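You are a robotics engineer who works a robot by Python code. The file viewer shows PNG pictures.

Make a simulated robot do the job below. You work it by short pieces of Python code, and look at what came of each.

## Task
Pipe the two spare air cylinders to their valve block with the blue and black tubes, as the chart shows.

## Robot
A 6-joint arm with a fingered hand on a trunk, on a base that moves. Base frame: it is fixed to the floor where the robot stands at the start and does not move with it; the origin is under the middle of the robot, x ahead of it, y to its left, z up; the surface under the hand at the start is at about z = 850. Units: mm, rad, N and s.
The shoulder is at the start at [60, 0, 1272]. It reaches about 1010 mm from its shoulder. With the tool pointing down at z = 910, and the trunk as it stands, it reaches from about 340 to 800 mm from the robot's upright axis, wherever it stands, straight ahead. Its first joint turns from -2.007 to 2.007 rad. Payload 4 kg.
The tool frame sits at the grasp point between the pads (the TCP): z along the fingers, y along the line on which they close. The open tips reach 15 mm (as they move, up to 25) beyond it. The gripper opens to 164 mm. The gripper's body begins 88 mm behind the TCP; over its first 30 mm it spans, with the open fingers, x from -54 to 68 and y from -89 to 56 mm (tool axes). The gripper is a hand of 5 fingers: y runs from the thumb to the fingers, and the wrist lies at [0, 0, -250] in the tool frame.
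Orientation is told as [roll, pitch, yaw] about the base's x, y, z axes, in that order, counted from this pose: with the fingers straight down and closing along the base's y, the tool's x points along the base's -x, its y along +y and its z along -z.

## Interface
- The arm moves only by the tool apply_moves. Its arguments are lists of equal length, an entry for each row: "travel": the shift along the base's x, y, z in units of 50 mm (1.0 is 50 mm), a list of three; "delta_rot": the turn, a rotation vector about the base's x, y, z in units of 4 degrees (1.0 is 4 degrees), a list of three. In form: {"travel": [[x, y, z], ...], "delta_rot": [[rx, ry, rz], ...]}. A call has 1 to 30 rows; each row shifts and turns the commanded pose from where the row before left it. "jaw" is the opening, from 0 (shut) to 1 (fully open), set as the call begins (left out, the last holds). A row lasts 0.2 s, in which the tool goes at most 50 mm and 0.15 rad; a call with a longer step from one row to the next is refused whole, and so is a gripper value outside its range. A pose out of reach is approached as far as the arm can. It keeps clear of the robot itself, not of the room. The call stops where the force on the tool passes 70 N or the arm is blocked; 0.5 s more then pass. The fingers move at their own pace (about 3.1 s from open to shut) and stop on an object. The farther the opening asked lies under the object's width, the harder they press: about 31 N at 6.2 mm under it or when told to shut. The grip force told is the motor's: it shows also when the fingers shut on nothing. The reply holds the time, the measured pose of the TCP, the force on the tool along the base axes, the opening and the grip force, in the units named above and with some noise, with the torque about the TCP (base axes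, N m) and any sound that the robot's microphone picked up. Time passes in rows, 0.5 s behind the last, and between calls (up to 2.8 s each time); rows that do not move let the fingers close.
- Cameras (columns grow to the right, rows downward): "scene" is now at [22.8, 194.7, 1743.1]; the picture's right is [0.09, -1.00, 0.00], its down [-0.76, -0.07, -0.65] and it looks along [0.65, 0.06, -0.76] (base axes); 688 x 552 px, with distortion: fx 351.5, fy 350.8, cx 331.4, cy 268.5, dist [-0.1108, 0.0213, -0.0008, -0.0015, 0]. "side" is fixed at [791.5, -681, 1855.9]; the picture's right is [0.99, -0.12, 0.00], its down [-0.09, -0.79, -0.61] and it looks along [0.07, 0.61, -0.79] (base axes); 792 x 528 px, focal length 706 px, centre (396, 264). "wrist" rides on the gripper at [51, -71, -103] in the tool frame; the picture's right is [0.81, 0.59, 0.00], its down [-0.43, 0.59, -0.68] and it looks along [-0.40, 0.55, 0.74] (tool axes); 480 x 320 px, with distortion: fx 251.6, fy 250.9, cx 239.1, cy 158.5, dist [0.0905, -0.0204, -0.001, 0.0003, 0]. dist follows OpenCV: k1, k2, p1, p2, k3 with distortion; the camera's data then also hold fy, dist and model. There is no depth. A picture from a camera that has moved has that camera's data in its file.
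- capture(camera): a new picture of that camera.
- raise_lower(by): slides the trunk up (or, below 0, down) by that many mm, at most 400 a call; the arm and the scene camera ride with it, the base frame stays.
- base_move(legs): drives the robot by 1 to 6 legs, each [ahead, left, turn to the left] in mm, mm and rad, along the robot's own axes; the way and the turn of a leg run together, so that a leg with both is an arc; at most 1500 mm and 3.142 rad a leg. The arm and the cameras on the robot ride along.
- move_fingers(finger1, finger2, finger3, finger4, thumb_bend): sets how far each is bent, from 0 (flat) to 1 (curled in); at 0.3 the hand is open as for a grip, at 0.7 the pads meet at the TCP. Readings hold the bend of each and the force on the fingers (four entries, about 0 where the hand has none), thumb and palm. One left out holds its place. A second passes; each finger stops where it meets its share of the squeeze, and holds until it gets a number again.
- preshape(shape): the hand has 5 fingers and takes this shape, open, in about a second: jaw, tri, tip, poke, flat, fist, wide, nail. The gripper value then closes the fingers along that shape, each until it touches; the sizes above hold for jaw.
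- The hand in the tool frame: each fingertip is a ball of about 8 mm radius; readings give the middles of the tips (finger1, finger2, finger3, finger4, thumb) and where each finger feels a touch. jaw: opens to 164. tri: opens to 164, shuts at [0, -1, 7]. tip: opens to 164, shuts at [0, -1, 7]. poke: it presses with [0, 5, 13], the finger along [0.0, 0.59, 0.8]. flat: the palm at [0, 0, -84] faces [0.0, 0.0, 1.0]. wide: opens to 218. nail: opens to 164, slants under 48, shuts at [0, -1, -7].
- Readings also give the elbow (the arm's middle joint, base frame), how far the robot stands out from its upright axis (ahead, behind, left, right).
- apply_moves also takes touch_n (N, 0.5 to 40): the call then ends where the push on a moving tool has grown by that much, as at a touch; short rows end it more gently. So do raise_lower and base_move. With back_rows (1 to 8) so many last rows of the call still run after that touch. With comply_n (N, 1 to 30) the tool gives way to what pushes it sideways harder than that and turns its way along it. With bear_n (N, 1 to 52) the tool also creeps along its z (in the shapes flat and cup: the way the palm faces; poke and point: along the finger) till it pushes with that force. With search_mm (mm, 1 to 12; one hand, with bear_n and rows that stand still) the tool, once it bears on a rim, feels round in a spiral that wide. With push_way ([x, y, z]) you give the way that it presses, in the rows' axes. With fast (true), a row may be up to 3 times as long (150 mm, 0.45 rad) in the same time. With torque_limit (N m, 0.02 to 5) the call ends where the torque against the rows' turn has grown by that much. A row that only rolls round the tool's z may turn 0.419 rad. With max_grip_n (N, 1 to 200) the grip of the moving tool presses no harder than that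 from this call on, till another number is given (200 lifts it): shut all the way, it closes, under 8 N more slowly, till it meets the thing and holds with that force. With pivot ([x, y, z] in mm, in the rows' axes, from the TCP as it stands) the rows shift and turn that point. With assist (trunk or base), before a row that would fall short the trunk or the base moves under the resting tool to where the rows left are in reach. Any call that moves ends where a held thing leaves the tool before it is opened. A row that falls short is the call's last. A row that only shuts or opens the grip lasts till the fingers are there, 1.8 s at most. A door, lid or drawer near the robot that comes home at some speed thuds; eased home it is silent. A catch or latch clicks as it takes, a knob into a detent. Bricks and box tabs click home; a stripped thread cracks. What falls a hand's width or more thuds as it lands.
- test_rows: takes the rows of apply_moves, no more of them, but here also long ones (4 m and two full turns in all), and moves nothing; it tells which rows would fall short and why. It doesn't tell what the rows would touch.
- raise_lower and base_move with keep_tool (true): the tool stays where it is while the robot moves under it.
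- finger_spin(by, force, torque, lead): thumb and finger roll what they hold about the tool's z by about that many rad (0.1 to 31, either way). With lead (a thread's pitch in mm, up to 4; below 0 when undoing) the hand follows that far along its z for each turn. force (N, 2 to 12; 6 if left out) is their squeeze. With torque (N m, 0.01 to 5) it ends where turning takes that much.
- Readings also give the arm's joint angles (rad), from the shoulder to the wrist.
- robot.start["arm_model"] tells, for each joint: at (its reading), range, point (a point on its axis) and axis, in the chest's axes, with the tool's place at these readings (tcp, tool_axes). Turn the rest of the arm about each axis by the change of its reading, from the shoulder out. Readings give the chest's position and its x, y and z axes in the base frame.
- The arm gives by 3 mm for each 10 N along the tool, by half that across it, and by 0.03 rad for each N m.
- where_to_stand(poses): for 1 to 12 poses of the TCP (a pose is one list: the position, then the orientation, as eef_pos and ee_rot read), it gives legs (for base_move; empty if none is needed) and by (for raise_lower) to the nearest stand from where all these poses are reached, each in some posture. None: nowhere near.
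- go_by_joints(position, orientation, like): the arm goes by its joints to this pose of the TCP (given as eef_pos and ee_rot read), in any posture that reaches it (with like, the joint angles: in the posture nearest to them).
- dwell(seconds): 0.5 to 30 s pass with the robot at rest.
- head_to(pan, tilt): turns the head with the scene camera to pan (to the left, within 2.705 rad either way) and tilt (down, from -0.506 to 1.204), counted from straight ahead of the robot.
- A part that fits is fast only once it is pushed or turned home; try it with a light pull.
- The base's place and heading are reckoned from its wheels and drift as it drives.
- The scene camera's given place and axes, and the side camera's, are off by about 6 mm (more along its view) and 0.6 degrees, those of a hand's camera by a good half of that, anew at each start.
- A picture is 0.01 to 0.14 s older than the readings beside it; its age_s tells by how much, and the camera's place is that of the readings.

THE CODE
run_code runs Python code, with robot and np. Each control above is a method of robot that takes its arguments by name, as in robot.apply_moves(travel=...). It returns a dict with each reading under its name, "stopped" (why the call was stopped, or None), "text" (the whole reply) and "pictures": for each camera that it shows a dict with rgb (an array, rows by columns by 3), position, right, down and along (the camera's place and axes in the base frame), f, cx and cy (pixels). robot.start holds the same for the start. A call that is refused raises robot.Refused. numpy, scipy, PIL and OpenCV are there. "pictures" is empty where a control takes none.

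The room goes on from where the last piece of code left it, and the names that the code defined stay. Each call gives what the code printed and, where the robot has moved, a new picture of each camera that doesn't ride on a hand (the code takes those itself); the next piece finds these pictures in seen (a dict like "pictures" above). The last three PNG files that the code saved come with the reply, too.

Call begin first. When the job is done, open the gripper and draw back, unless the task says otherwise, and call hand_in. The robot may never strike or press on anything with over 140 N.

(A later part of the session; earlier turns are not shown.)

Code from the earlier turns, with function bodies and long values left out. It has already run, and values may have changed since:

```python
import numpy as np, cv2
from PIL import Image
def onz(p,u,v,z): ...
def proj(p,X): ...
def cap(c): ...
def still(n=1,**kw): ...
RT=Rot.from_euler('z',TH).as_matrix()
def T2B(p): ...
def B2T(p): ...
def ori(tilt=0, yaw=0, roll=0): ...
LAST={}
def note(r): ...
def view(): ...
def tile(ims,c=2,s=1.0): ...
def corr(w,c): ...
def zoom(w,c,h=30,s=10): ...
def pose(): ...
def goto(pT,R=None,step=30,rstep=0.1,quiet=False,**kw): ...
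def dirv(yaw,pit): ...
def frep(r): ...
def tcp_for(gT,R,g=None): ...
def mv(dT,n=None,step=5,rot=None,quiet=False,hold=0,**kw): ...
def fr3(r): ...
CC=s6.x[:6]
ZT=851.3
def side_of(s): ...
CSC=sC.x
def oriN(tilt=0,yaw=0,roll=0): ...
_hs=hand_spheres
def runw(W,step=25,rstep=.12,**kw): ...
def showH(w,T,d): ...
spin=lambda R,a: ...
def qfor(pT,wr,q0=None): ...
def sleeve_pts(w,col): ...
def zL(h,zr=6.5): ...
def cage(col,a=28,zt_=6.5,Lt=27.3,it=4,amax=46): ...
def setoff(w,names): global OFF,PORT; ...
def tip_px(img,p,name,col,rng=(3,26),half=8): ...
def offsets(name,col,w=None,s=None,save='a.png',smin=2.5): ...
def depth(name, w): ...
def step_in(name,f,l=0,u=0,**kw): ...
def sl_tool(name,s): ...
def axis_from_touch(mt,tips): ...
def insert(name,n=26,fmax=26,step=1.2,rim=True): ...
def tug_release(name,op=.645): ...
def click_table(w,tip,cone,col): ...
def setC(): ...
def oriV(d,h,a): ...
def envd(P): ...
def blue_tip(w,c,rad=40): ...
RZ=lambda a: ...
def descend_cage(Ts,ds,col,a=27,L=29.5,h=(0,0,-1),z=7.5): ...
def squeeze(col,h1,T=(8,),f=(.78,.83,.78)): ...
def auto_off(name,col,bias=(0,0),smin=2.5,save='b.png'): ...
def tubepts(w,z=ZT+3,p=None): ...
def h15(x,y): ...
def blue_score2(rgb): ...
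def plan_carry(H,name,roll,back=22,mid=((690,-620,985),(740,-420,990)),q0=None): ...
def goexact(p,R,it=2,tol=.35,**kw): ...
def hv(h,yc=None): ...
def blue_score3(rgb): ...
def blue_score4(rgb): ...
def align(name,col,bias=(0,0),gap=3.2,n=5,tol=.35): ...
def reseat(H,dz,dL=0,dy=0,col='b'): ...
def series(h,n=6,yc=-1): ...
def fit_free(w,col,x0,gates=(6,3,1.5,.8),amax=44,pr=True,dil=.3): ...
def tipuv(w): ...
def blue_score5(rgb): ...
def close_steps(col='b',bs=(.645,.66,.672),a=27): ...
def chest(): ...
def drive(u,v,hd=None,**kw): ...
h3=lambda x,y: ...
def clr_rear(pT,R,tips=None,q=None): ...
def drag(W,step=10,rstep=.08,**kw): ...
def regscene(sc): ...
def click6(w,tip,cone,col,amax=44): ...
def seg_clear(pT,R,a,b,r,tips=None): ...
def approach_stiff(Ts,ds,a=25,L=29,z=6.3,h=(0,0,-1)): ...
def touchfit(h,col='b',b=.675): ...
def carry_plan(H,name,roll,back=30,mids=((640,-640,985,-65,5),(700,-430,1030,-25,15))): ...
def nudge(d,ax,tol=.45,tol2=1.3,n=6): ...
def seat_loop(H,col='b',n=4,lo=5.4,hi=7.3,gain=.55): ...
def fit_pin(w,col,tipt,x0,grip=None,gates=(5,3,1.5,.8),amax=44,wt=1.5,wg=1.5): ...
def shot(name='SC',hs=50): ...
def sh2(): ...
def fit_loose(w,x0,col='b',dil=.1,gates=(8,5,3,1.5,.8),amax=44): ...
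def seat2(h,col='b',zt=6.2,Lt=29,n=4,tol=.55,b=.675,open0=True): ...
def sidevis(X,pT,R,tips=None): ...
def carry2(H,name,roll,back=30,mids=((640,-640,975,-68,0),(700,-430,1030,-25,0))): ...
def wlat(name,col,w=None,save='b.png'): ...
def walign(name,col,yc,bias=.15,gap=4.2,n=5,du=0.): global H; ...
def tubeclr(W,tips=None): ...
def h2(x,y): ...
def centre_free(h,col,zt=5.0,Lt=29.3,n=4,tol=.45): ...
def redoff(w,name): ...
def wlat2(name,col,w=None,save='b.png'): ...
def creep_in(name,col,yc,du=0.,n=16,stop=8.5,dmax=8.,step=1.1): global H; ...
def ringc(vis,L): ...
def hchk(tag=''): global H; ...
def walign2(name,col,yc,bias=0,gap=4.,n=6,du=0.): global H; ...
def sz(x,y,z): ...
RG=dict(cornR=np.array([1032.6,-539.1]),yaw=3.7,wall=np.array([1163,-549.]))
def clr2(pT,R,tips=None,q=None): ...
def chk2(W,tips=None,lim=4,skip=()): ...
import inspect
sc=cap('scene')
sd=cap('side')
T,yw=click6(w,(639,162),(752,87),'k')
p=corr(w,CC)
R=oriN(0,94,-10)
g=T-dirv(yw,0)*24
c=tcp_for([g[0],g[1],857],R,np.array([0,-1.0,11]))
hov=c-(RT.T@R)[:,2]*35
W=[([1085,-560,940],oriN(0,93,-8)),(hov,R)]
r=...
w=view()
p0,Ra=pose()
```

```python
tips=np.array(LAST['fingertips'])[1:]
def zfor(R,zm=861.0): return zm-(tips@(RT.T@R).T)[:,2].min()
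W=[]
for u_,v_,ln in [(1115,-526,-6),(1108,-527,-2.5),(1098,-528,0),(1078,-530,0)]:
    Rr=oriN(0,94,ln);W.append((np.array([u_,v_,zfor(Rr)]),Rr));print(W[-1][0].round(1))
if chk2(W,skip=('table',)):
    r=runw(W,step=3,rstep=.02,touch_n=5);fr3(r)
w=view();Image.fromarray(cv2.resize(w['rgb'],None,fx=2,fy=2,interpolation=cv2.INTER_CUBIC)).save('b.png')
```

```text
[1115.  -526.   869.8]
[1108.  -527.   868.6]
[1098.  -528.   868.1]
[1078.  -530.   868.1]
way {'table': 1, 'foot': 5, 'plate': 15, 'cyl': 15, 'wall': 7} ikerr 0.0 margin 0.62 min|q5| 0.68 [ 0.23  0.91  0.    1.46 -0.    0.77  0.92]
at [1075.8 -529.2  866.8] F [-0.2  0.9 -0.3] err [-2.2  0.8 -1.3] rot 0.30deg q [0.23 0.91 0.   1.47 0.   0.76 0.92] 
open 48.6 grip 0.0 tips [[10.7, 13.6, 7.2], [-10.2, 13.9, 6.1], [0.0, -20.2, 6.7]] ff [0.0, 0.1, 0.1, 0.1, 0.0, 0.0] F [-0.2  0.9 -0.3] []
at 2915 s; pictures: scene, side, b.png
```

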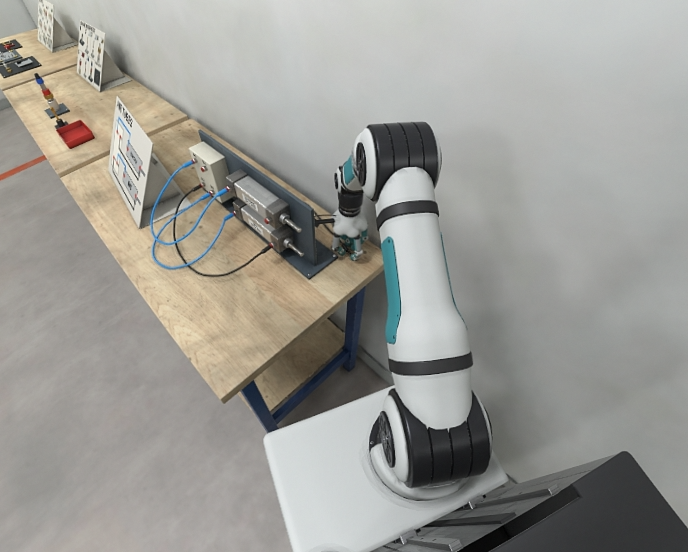

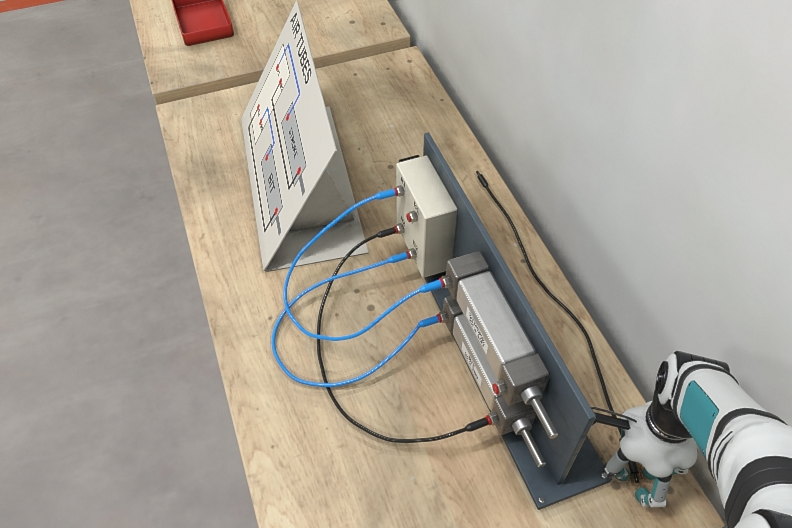

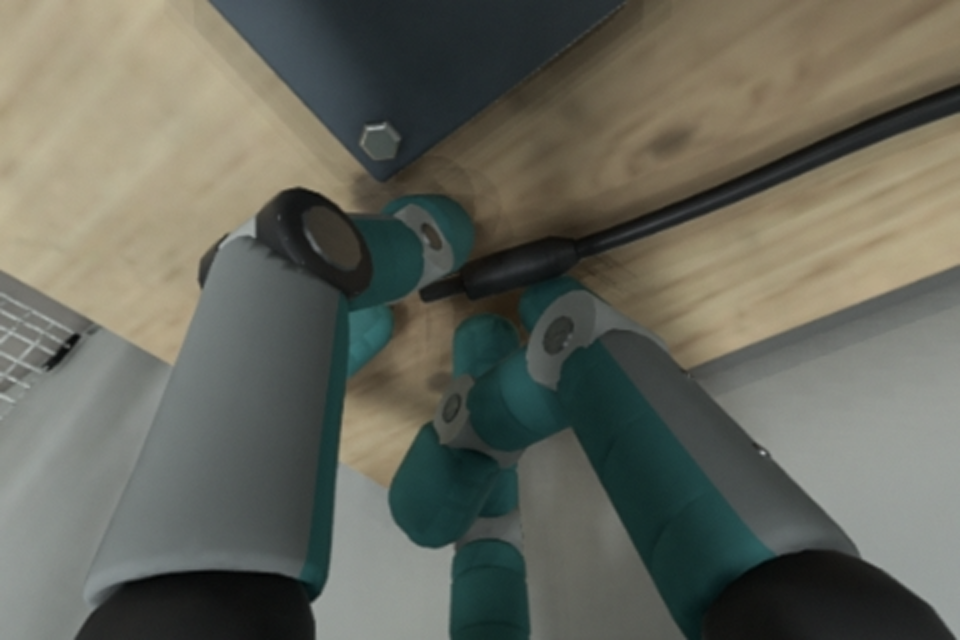

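```python
R=oriN(0,94,0)
r=mv([3,0,0],step=3,quiet=True)
r=mv([0,0,30],step=8,quiet=True)
W=[(np.array([1075,-575,935]),oriN(0,88,0)),(np.array([1050,-615,950]),oriN(0,85,0))]
if chk2(W,skip=('table',)): r=runw(W,step=15,touch_n=6)
w=view();Image.fromarray(cv2.resize(w['rgb'],None,fx=2,fy=2,interpolation=cv2.INTER_CUBIC)).save('b.png')
OPEN=[[113,-37,-11],[53,73,7],[-53,73,7],[-113,-37,-11],[0,-90,7]]
print(clr2(*pose(),tips=OPEN))
```

```text
way {'table': 39, 'foot': 38, 'plate': 6, 'cyl': 10, 'wall': 26} ikerr 0.0 margin 0.61 min|q5| 0.74 [ 0.27  0.57  0.    1.83 -0.    0.74  1.04]
at [1048.9 -617.3  948.9] F [ 0.5 -0.4 -0.7] err [-1.1 -2.3 -1.1] rot 0.42deg q [0.28 0.57 0.   1.84 0.   0.73 1.03] 
{'table': 82, 'foot': 89, 'plate': 16, 'cyl': 21, 'wall': 40}
at 2922 s; pictures: scene, side, b.png
```

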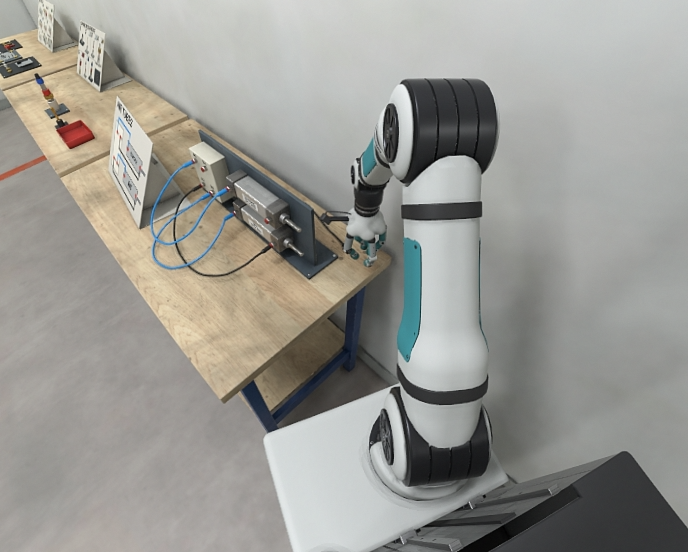

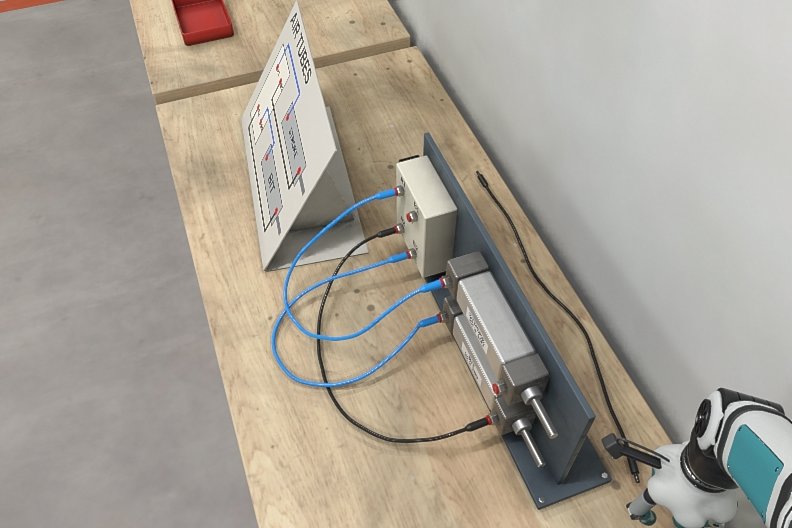

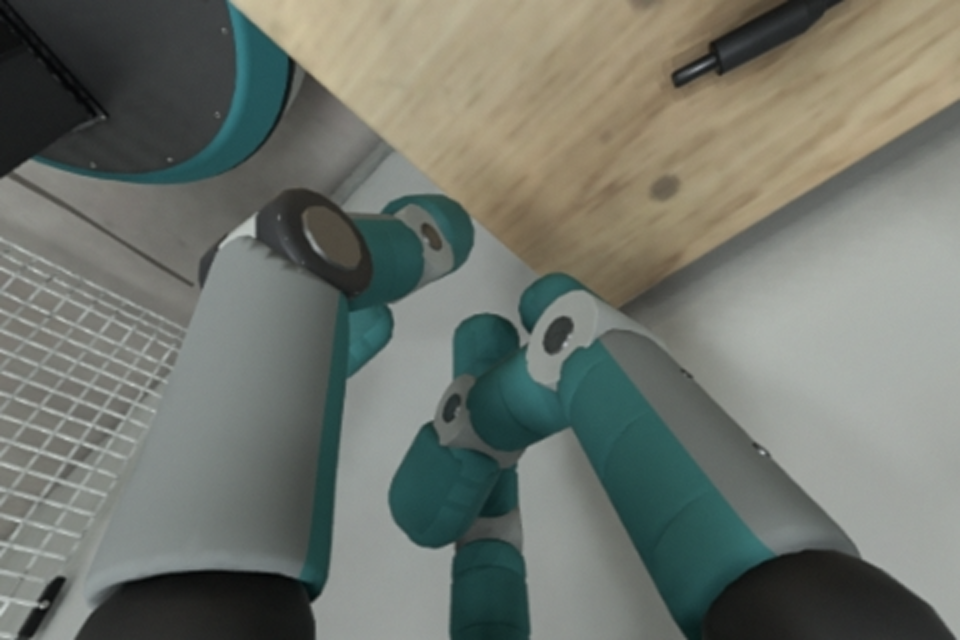

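```python
r=mv([10,-10,0],step=8,quiet=True)
r=note(robot.preshape(shape='nail'));r=note(robot.dwell(seconds=4));frep(r)
r=note(still(14,jaw=.16));r=note(robot.dwell(seconds=3));frep(r)
W=[(np.array([1070,-585,935]),oriN(0,82,0))]
if chk2(W,skip=('table',)): r=runw(W,step=15,touch_n=6)
w=view();Image.fromarray(cv2.resize(w['rgb'],None,fx=2,fy=2,interpolation=cv2.INTER_CUBIC)).save('b.png');frep(LAST)
```

```text
bend [0.0, 0.3, 0.3, 0.0, 0.3] tips [[111.3, -35.8, -10.7], [52.2, 72.0, 6.7], [-52.5, 72.9, 6.7], [-111.6, -37.4, -11.3], [0.1, -90.0, 7.2]] ff [0.0, 0.0, 0.1, 0.0, 0.0, 0.0] grip 0.0 open 163.6
bend [0.0, 0.7, 0.7, 0.0, 0.57] tips [[112.6, -35.7, -11.6], [12.6, 17.1, -6.8], [-11.9, 17.4, -7.4], [-111.4, -36.3, -10.6], [0.2, -20.3, -7.4]] ff [0.0, 0.0, 0.0, 0.0, 0.0, 0.0] grip 0.1 open 26.1
way {'table': 82, 'foot': 79, 'plate': 13, 'cyl': 15, 'wall': 39} ikerr 0.0 margin 0.64 min|q5| 0.74 [ 0.27  0.68  0.    1.69 -0.    0.77  1.09]
at [1071.3 -587.7  934.2] F [ 0.9  0.  -0.1] err [ 1.3 -2.7 -0.8] rot 0.34deg q [ 0.28  0.68  0.    1.7  -0.    0.77  1.09] 
bend [0.0, 0.7, 0.7, 0.0, 0.57] tips [[112.6, -35.7, -11.6], [12.6, 17.1, -6.8], [-11.9, 17.4, -7.4], [-111.4, -36.3, -10.6], [0.2, -20.3, -7.4]] ff [0.0, 0.0, 0.1, 0.0, 0.1, 0.0] grip 0.1 open 26.1
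at 2939 s; pictures: scene, side, b.png
```

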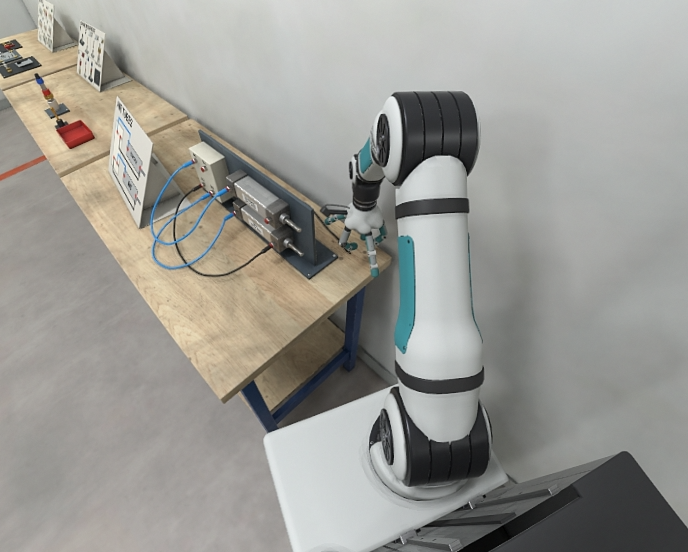

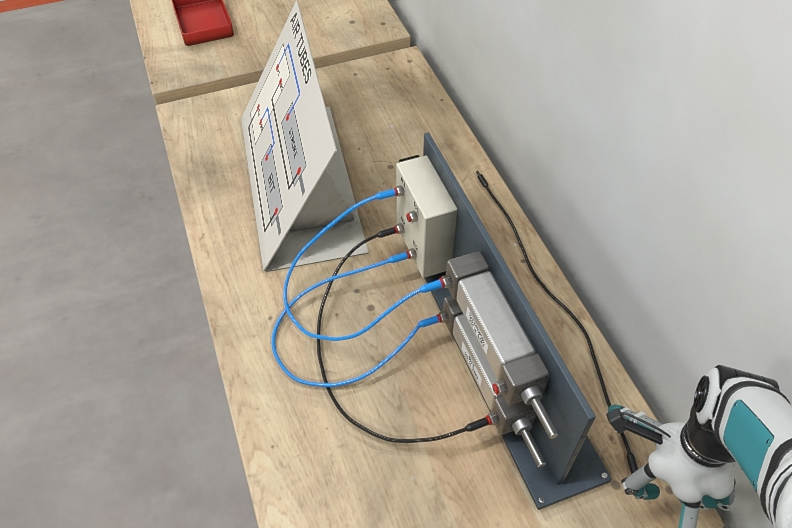

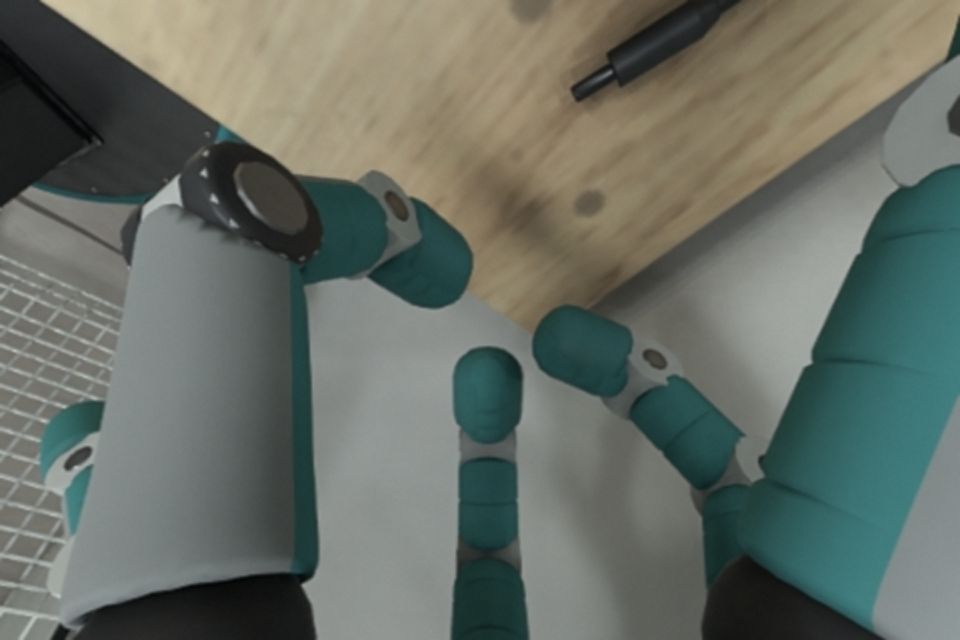

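```python
T,yw=click6(w,(574,94),(722,0),'k',amax=38)
R=ori(0,yw);g=T-dirv(yw,0)*25
print(g)
chk2([(np.array([g[0],g[1],900]),R),(np.array([g[0],g[1],853]),R)],skip=('table',))
def tubepts(px,z=ZT+3):
    ps=corr(sd,CSD) if 'CSD' in globals() else sd
    return np.array([B2T(onz(ps,*x,z)) for x in px])
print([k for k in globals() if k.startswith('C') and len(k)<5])
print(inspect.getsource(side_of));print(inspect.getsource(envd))
```

```text
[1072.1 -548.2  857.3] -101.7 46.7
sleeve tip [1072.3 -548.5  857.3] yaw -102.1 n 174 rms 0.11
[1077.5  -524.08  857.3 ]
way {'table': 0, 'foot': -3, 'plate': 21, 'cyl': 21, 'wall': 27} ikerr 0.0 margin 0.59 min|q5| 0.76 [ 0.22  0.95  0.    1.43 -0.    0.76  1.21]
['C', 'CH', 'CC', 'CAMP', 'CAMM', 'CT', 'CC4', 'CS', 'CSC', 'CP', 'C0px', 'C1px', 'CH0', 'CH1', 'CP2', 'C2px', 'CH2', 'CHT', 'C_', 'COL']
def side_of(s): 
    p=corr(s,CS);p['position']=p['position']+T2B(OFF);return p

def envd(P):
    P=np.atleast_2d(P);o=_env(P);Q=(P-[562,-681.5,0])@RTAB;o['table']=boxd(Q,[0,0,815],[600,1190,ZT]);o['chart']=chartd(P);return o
at 2939 s; pictures: a.png
```

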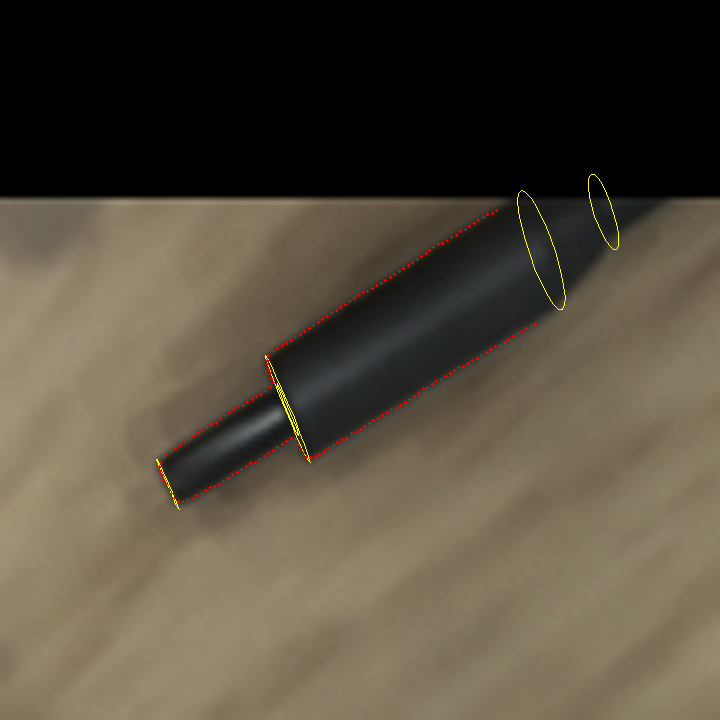

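```python
TK,YK=T.copy(),yw
r=note(still(6,jaw=.13))
R=ori(0,-100)
r=goto([1080,-526,885],R,step=10,touch_n=5)
w=view();Image.fromarray(cv2.resize(w['rgb'],None,fx=2,fy=2,interpolation=cv2.INTER_CUBIC)).save('b.png');frep(LAST)
p=corr(w,CC);print(proj(p,T2B([1032.6,-539.1,861]))*2,proj(p,T2B(TK))*2)
```

```text
at [1078.  -524.7  885.2] F [-0.1  0.3  0.4] err [-2.   1.3  0.2] rot 0.27deg q [0.23 0.89 0.   1.45 0.   0.8  1.16] 
bend [0.0, 0.71, 0.71, 0.0, 0.59] tips [[113.2, -37.5, -11.6], [10.9, 14.7, -7.7], [-11.1, 13.8, -7.8], [-112.7, -36.3, -12.0], [-0.4, -19.1, -7.0]] ff [0.1, 0.1, 0.0, 0.0, 0.0, 0.1] grip 0.1 open 20.9
[326.5  189.21] [420.53 280.4 ]
at 2945 s; pictures: scene, side, b.png
```

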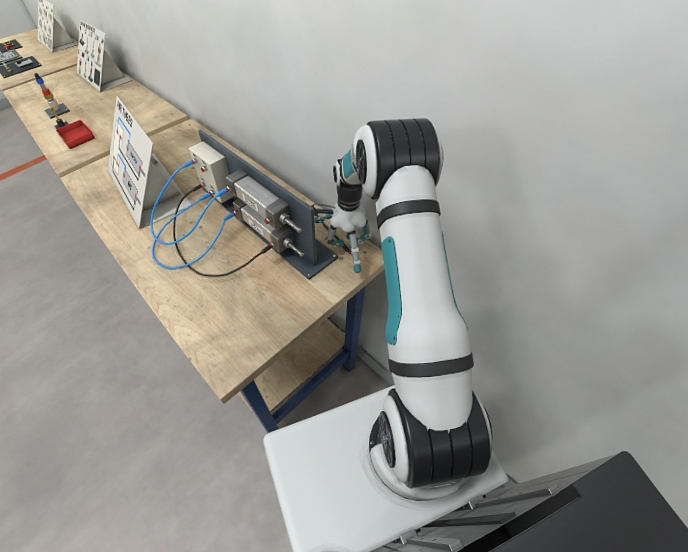

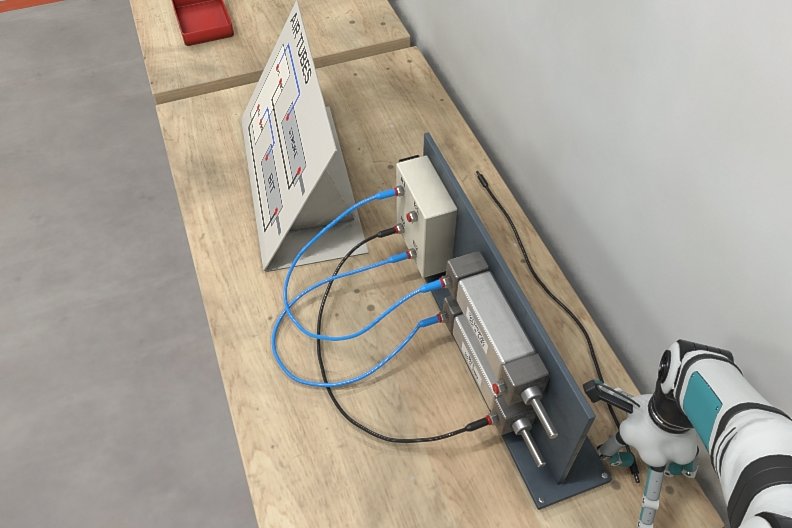

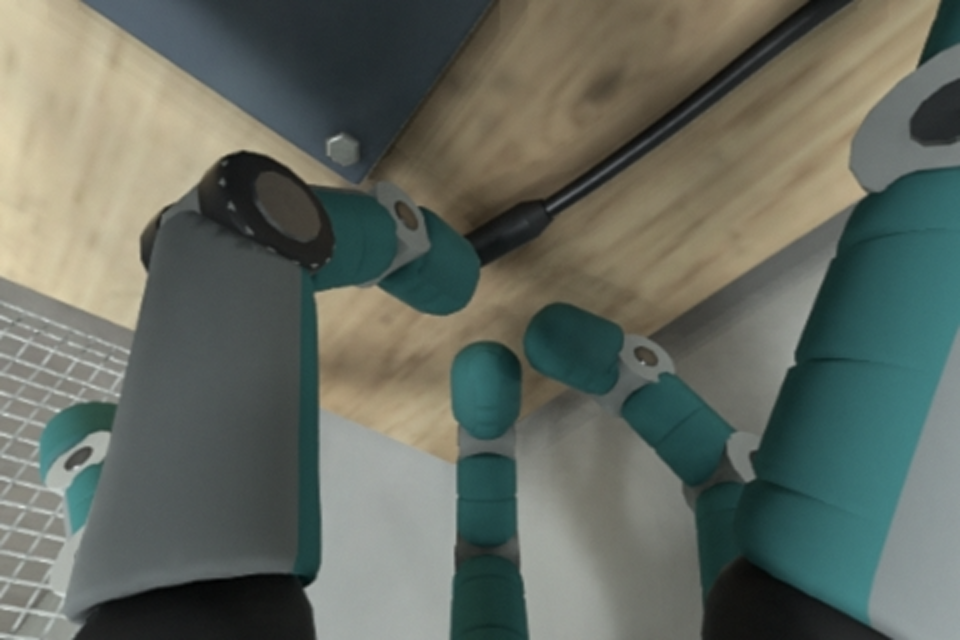

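```python
fc=B2T(onz(p,*h2(358,183),861));print(fc,B2T(onz(p,*h2(497,0),861)),B2T(onz(p,*h2(85,0),861)))
RG['cornR']=fc[:2].copy()
W=[(np.array([1078,-530,915]),ori(0,-100)),(np.array([1070,-585,935]),oriN(0,82,0)),(np.array([1060,-625,950]),oriN(0,85,0))]
if chk2(W,skip=('table',)): r=runw(W,step=15,touch_n=6)
print(clr2(*pose(),tips=OPEN))
r=note(robot.preshape(shape='tri'));r=note(robot.dwell(seconds=3));frep(r)
r=note(still(14,jaw=.15));r=note(robot.dwell(seconds=3));frep(r)
R=ori(0,YK);g=TK-dirv(YK,0)*25
chk2([(np.array([1070,-585,935]),oriN(0,82,0)),(np.array([g[0],g[1],900]),R),(np.array([g[0]+1,g[1],867]),R)],skip=('table',))
```

```text
[1037.39 -531.7   861.  ] [1035.09 -477.13  861.  ] [ 975.59 -536.44  861.  ]
way {'table': 40, 'foot': 32, 'plate': 11, 'cyl': 12, 'wall': 27} ikerr 0.0 margin 0.58 min|q5| 0.74 [ 0.3   0.57  0.    1.84 -0.    0.74  1.01]
at [1060.  -623.7  947.7] F [ 0.5 -0.   0. ] err [ 0.   1.3 -2.3] rot 0.19deg q [0.3  0.57 0.   1.84 0.   0.73 1.01] 
{'table': 81, 'foot': 88, 'plate': 30, 'cyl': 34, 'wall': 29}
bend [0.0, 0.3, 0.3, 0.0, 0.3] tips [[113.2, -37.5, -11.6], [51.3, 72.6, 6.7], [-53.7, 73.1, 7.0], [-112.7, -36.3, -12.0], [0.6, -90.2, 7.2]] ff [0.0, 0.0, 0.1, 0.0, 0.0, 0.1] grip 0.0 open 163.2
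bend [0.0, 0.64, 0.64, 0.0, 0.64] tips [[111.6, -35.7, -9.7], [12.2, 16.9, 6.7], [-11.7, 15.8, 6.2], [-112.9, -36.7, -10.6], [-0.3, -20.7, 6.4]] ff [0.0, 0.0, 0.0, 0.0, 0.0, 0.1] grip 0.2 open 25.4
way {'table': 0, 'foot': 2, 'plate': 11, 'cyl': 12, 'wall': 26} ikerr 0.0 margin 0.59 min|q5| 0.74 [ 0.23  0.93  0.    1.44 -0.    0.78  1.21]
at 2964 s; pictures: scene, side
```

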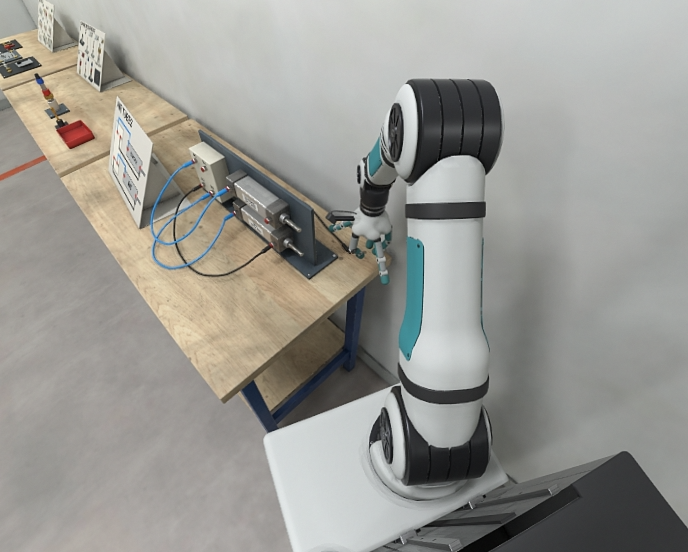

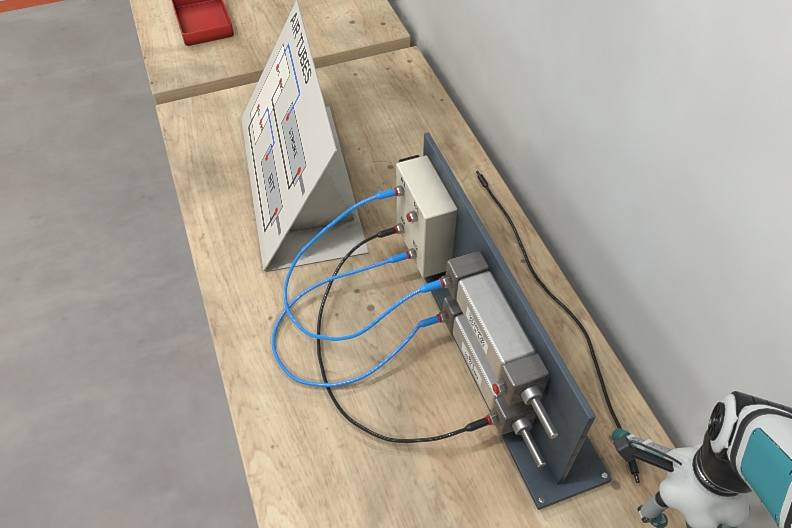

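```python
c=tcp_for([g[0],g[1],0],R,np.array([0,-2.0,0]))
W=[(np.array([1070,-585,935]),oriN(0,82,0)),(np.array([c[0],c[1],900]),R)]
r=runw(W,step=15,touch_n=6)
r=goto([c[0],c[1],873],R,step=5,touch_n=3)
if not r['stopped']:
    r=mv([0,0,-10],step=1,touch_n=2);fr3(r)
    r=mv([0,0,1],step=1);fr3(r)
w=view();Image.fromarray(cv2.resize(w['rgb'],None,fx=2,fy=2,interpolation=cv2.INTER_CUBIC)).save('b.png')
p0,Ra=pose();print([(p0+RT.T@Ra@np.array(t)).round(1) for t in LAST['fingertips']])
```

```text
at [1079.8 -526.9  901.7] F [-0.6 -0.6 -0.1] err [ 0.3 -2.4  1.7] rot 0.36deg q [0.23 0.85 0.   1.47 0.   0.81 1.2 ] 
at [1079.2 -524.   872.8] F [ 0.2 -0.6 -0.2] err [-0.2  0.5 -0.2] rot 0.26deg q [0.23 0.92 0.   1.44 0.01 0.78 1.2 ] 
at [1081.1 -525.5  866.9] F [ 0.5 -0.3  0.6] q [0.23 0.93 0.   1.44 0.01 0.78 1.2 ] STOP stopped in row 10: the force on the tool changed by as much as was asked; the commanded pose now lies on the row's line, as far along as the tool got
open 25.4 grip 0.0 tips [[11.2, 16.1, 6.0], [-11.7, 15.8, 6.2], [-0.3, -20.7, 6.4]] ff [0.0, 0.5, 0.1, 0.0, 0.0, 0.1] F [ 0.5 -0.3  0.6] ['touch: [-, [11.7, 14.9, 15.5], -, -, -]']
at [1080.8 -524.7  866.8] F [0.  1.  0.3] q [0.23 0.92 0.   1.44 0.01 0.78 1.2 ] 
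open 25.8 grip 0.0 tips [[11.5, 15.8, 5.6], [-11.7, 15.8, 6.2], [-0.3, -20.7, 6.4]] ff [0.0, 0.0, 0.0, 0.0, 0.0, 0.0] F [0.  1.  0.3] []
[array([1069. , -408.3,  876.7]), array([1098.7, -516.8,  861. ]), array([1093.9, -539.5,  860.4]), array([1021.8, -627.7,  877.2]), array([1060.6, -520.8,  860.3])]
at 2974 s; pictures: scene, side, b.png
```

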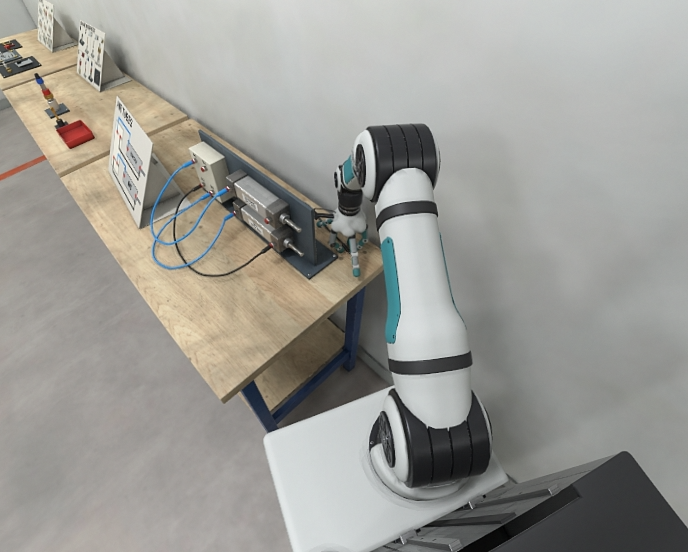

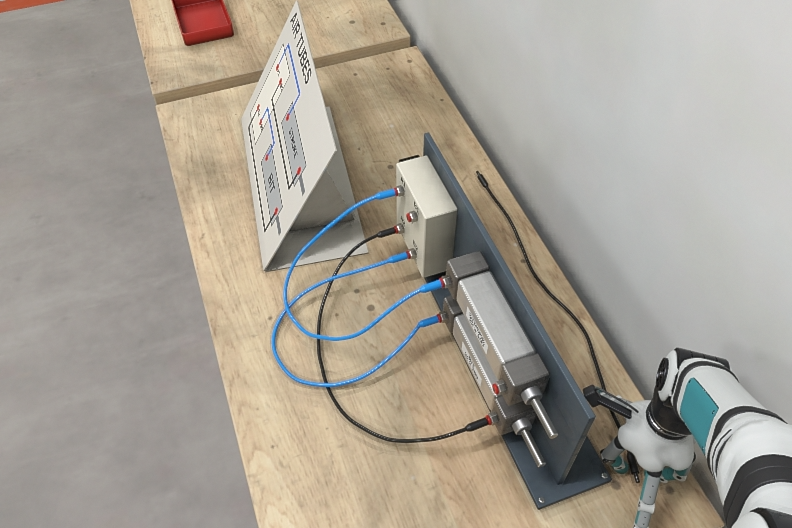

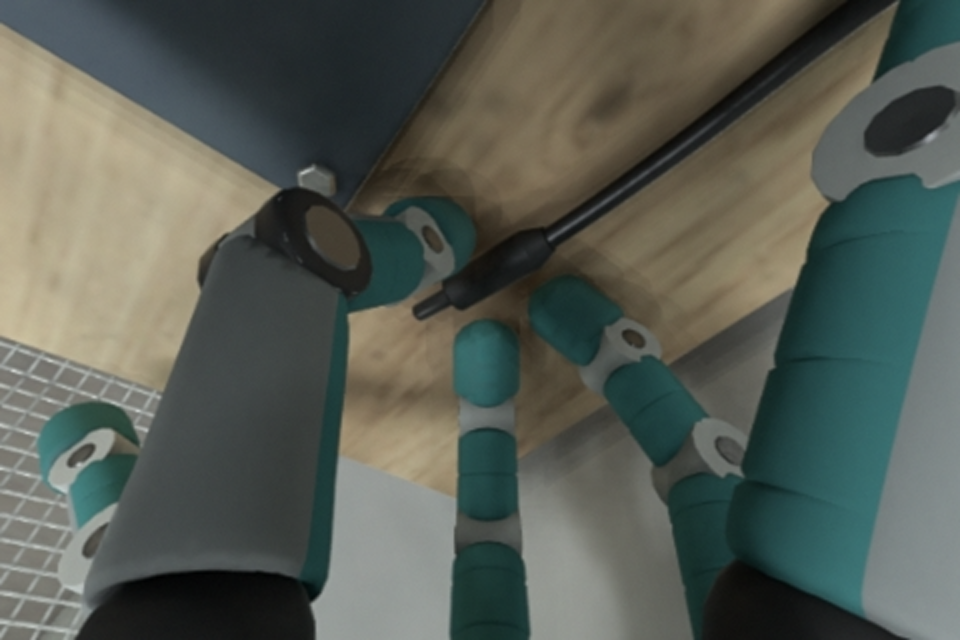

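```python
r=note(still(10,jaw=0,max_grip_n=5));fr3(r)
r=note(robot.dwell(seconds=1));fr3(r)
w=view();ims=[zoom(w,(245,140),60,4)]
if r['finger forces'][4]>1:
    r=mv([-2,-10,2],step=3);fr3(r);ims.append(zoom(cap('wrist'),(245,140),60,4))
    if r['finger forces'][4]>1:
        r=mv([-12,-45,0],step=4);fr3(r);ims.append(zoom(cap('wrist'),(245,140),60,4))
tile(ims,3).save('a.png')
```

```text
open 10.0 grip 4.8 tips [[7.1, 11.0, 5.6], [-7.8, 11.0, 6.3], [-0.7, -11.7, 5.7]] ff [0.0, 2.8, 2.4, 0.0, 4.7, 0.0] F [ 0.2 -1.   0.4] ['touch: [-, [7.6, 4.6, 8.3], [-6.0, 6.4, 8.0], -, [-0.2, -5.9, 7.7]]']
open 9.2 grip 4.5 tips [[8.7, 10.0, 7.2], [-7.8, 11.0, 6.3], [-0.7, -11.7, 5.7]] ff [0.0, 3.5, 2.7, 0.0, 5.3, 0.0] F [ 0.5 -0.1  2.2] ['touch: [-, [7.6, 4.8, 8.9], [-8.2, 4.9, 8.7], -, [-0.6, -6.2, 8.1]]']
at [1078.2 -534.3  868.6] F [-0.5 -0.1  0.5] q [0.24 0.9  0.   1.48 0.01 0.76 1.19] 
open 9.1 grip 4.8 tips [[8.7, 10.0, 7.2], [-7.7, 9.5, 5.4], [-0.5, -12.1, 7.2]] ff [0.0, 2.8, 2.3, 0.1, 4.8, 0.0] F [-0.5 -0.1  0.5] ['touch: [-, [7.1, 4.1, 9.5], [-8.2, 4.7, 8.5], -, [0.2, -7.2, 9.4]]']
at [1064.5 -580.1  868. ] F [-0.1  0.1 -0.6] q [0.26 0.81 0.   1.67 0.01 0.66 1.16] 
open 9.1 grip 5.0 tips [[8.7, 10.0, 7.2], [-7.7, 9.5, 5.4], [-0.5, -12.1, 7.2]] ff [0.0, 2.7, 2.2, 0.1, 4.6, 0.0] F [-0.1  0.1 -0.6] ['touch: [-, [7.2, 3.1, 9.1], [-7.9, 4.2, 8.5], -, [0.4, -7.4, 9.6]]']
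at 2982 s; pictures: scene, side, a.png
```

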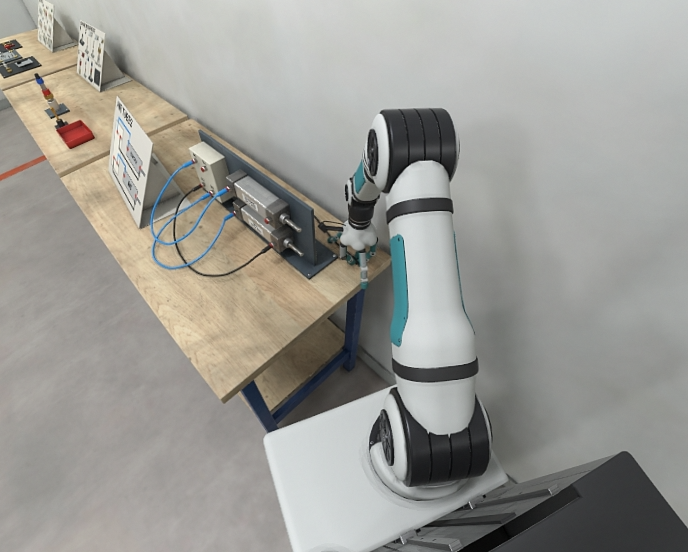

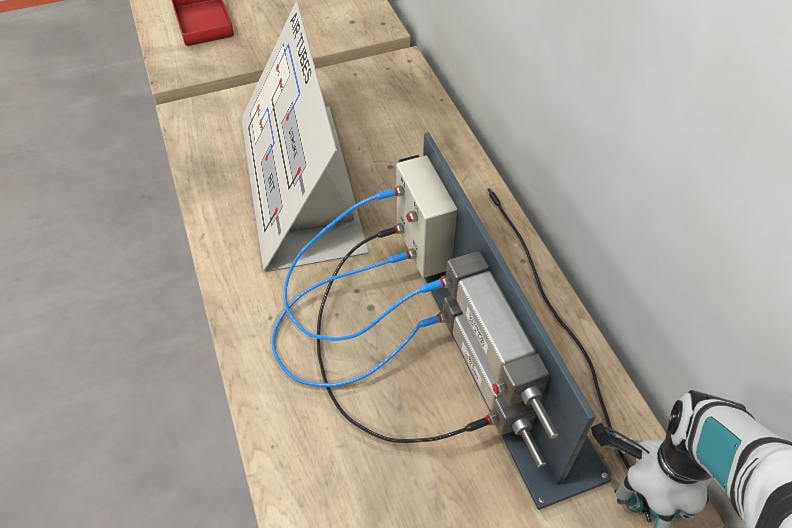

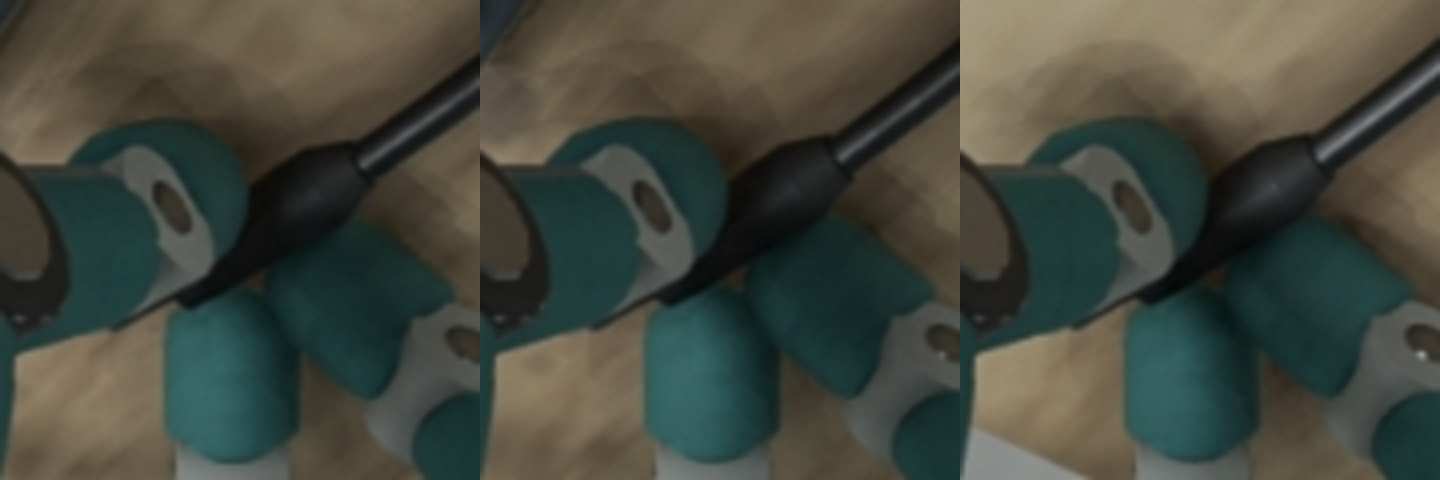

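```python
sc=cap('scene');sd=cap('side');ps=corr(sc,CSC)
print(regscene(sc))
for n,x,z in [('rodU',(299,230),1019),('rodL',(301,255),924),('footR',(337,256),861),('footF',(309,278),861),('frontcorner',(222,401),ZT),('rearcorner',(390,258),ZT)]: print(n,B2T(onz(ps,*x,z)).round(0))
pd_=side_of(sd)
for n,x,z in [('rodU',(553,436),1019),('rodL',(541,465),924),('footR',(611,480),861),('footF',(539,509),861)]: print(n,B2T(onz(pd_,*x,z)).round(0))
Image.fromarray(cv2.resize(sc['rgb'][130:330,120:320],None,fx=5,fy=5,interpolation=cv2.INTER_CUBIC)).save('a.png')
```

```text
{}
rodU [ 925. -506. 1019.]
rodL [ 923. -508.  924.]
footR [1031. -536.  861.]
footF [ 917. -545.  861.]
frontcorner [ 549. -685.  851.]
rearcorner [1152. -639.  851.]
rodU [ 932. -525. 1019.]
rodL [ 932. -524.  924.]
footR [1039. -556.  861.]
footF [ 922. -562.  861.]
at 2982 s; pictures: a.png
```

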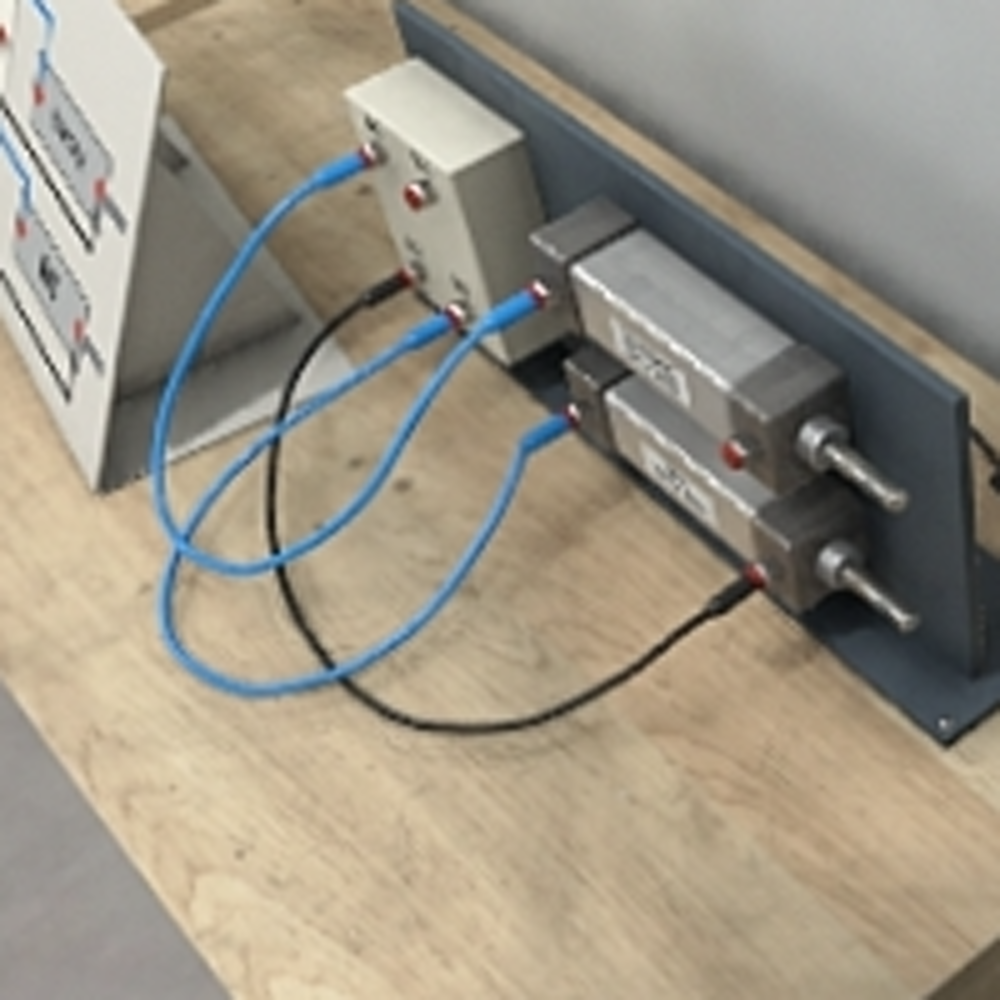

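```python
Z0=870
W=[(np.array([1048,-602,Z0]),ori(0,-118)),(np.array([1020,-612,Z0]),ori(0,-135)),(np.array([970,-620,Z0]),ori(0,-150)),(np.array([900,-626,Z0]),ori(0,-162)),(np.array([820,-630,Z0]),ori(0,-170))]
if chk2(W,skip=('table',)):
    r=drag(W,step=8,rstep=.05)
```

```text
way {'table': 2, 'foot': 4, 'plate': -6, 'cyl': -5, 'wall': 48} ikerr 0.0 margin 0.21 min|q5| 0.41 [-0.16  0.56  0.    2.16 -0.    0.41  2.79]
at 2982 s; pictures: none, as the robot has not moved
```

```python
W=[(np.array([1054,-608,Z0]),ori(0,-114)),(np.array([1030,-630,Z0]),ori(0,-130)),(np.array([990,-637,Z0]),ori(0,-145)),(np.array([940,-637,Z0]),ori(0,-155)),(np.array([890,-630,Z0]),ori(0,-162)),(np.array([840,-620,Z0]),ori(0,-168))]
if chk2(W,skip=('table',)):
    r=drag(W,step=8,rstep=.05)
```

```text
way {'table': 2, 'foot': 15, 'plate': 9, 'cyl': -4, 'wall': 47} ikerr 0.0 margin 0.29 min|q5| 0.44 [-0.12  0.58  0.    2.12 -0.    0.44  2.71]
at 2982 s; pictures: none, as the robot has not moved
```

```python
r=drag(W,step=8,rstep=.05,touch_n=5)
```

```text
at [1055.7 -607.9  870.7] F [-0.2 -0.2  0.1] err [1.7 0.1 0.7] rot 0.41deg q [0.28 0.75 0.   1.78 0.   0.61 1.36] 
   ff [0.0, 2.7, 1.8, 0.0, 4.4, 0.0]
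at [1031.3 -629.9  870.2] F [-0.5  0.3 -0.5] err [1.3 0.1 0.2] rot 0.34deg q [0.26 0.7  0.   1.89 0.   0.56 1.66] 
   ff [0.0, 2.7, 1.9, 0.0, 4.6, 0.0]
at [ 990.1 -635.6  871.6] F [1.1 1.  3.4] err [0.1 1.4 1.6] rot 0.54deg q [ 0.19  0.65  0.    1.99 -0.02  0.51  2.01] 
   ff [0.0, 0.1, 3.4, 0.1, 1.8, 0.0]
at [ 962.  -637.   872.7] F [-0.1 -0.1  5.8] err [22.  -0.   2.7] rot 4.75deg q [ 0.14  0.62  0.    2.04 -0.01  0.48  2.14] STOP stopped in row 5: the force on the tool changed by as much as was asked; the commanded pose now lies on the row's line, as far along as the tool got
   ff [0.0, 3.7, 3.5, 0.0, 4.5, 0.0]
at 2990 s; pictures: scene, side, a.png
```

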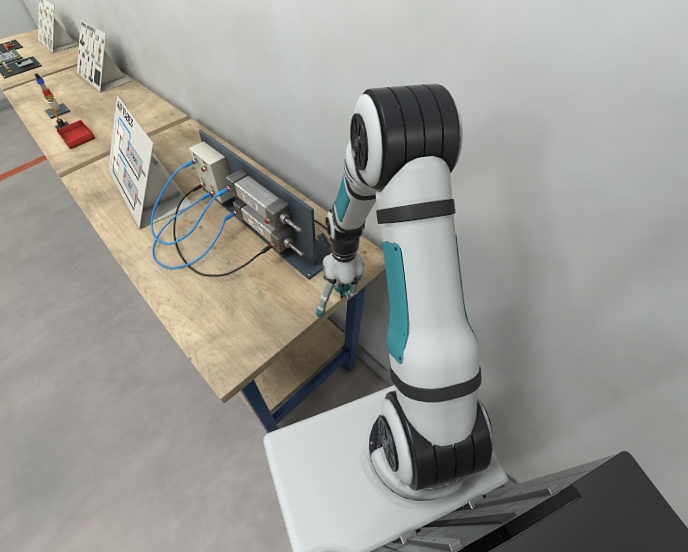

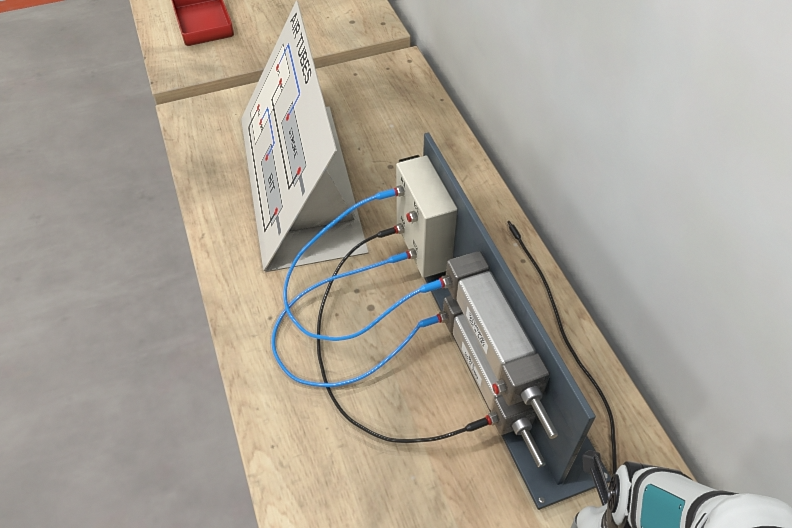

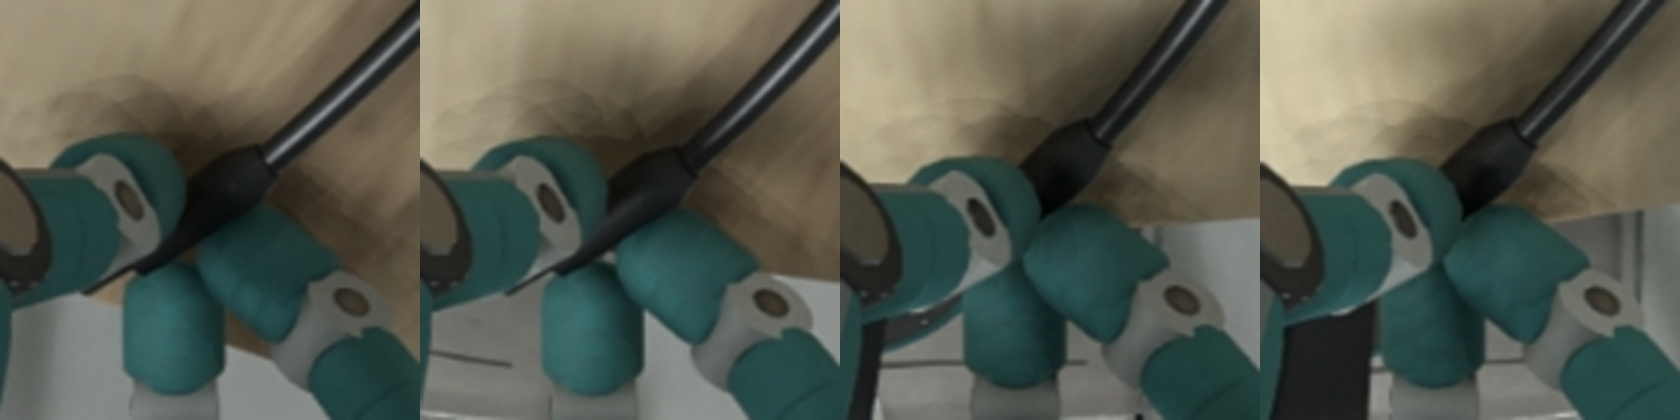

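```python
r=mv([0,0,15],step=3);fr3(r)
r=mv([0,-15,45],step=10)
r=note(still(10,jaw=.16))
w=view();Image.fromarray(cv2.resize(w['rgb'],None,fx=2,fy=2,interpolation=cv2.INTER_CUBIC)).save('b.png');frep(LAST)
```

```text
at [ 963.  -636.6  877.6] F [-0.3 -1.4  6.4] q [0.15 0.61 0.   2.04 0.01 0.49 2.13] STOP stopped in row 4: the held thing left the tool; the commanded pose is now the measured one
open 0.0 grip 0.0 tips [[5.6, 5.8, 6.6], [-7.1, 7.1, 6.3], [-0.3, -7.1, 6.6]] ff [0.1, 0.0, 6.8, 0.0, 0.1, 0.1] F [-0.3 -1.4  6.4] ['touch: [-, -, [-2.3, 5.4, 13.2], -, -]']
at [ 963.6 -652.6  920.1] F [ 0.6 -0.2  0. ] q [0.17 0.48 0.   2.1  0.01 0.56 2.11] 
bend [0.0, 0.64, 0.64, 0.0, 0.64] tips [[111.1, -35.4, -10.0], [11.6, 16.7, 5.8], [-13.2, 16.8, 6.0], [-112.5, -37.4, -11.1], [0.1, -21.2, 7.4]] ff [0.0, 0.0, 0.0, 0.1, 0.0, 0.0] grip 0.1 open 26.9
at 2996 s; pictures: scene, side, b.png
```

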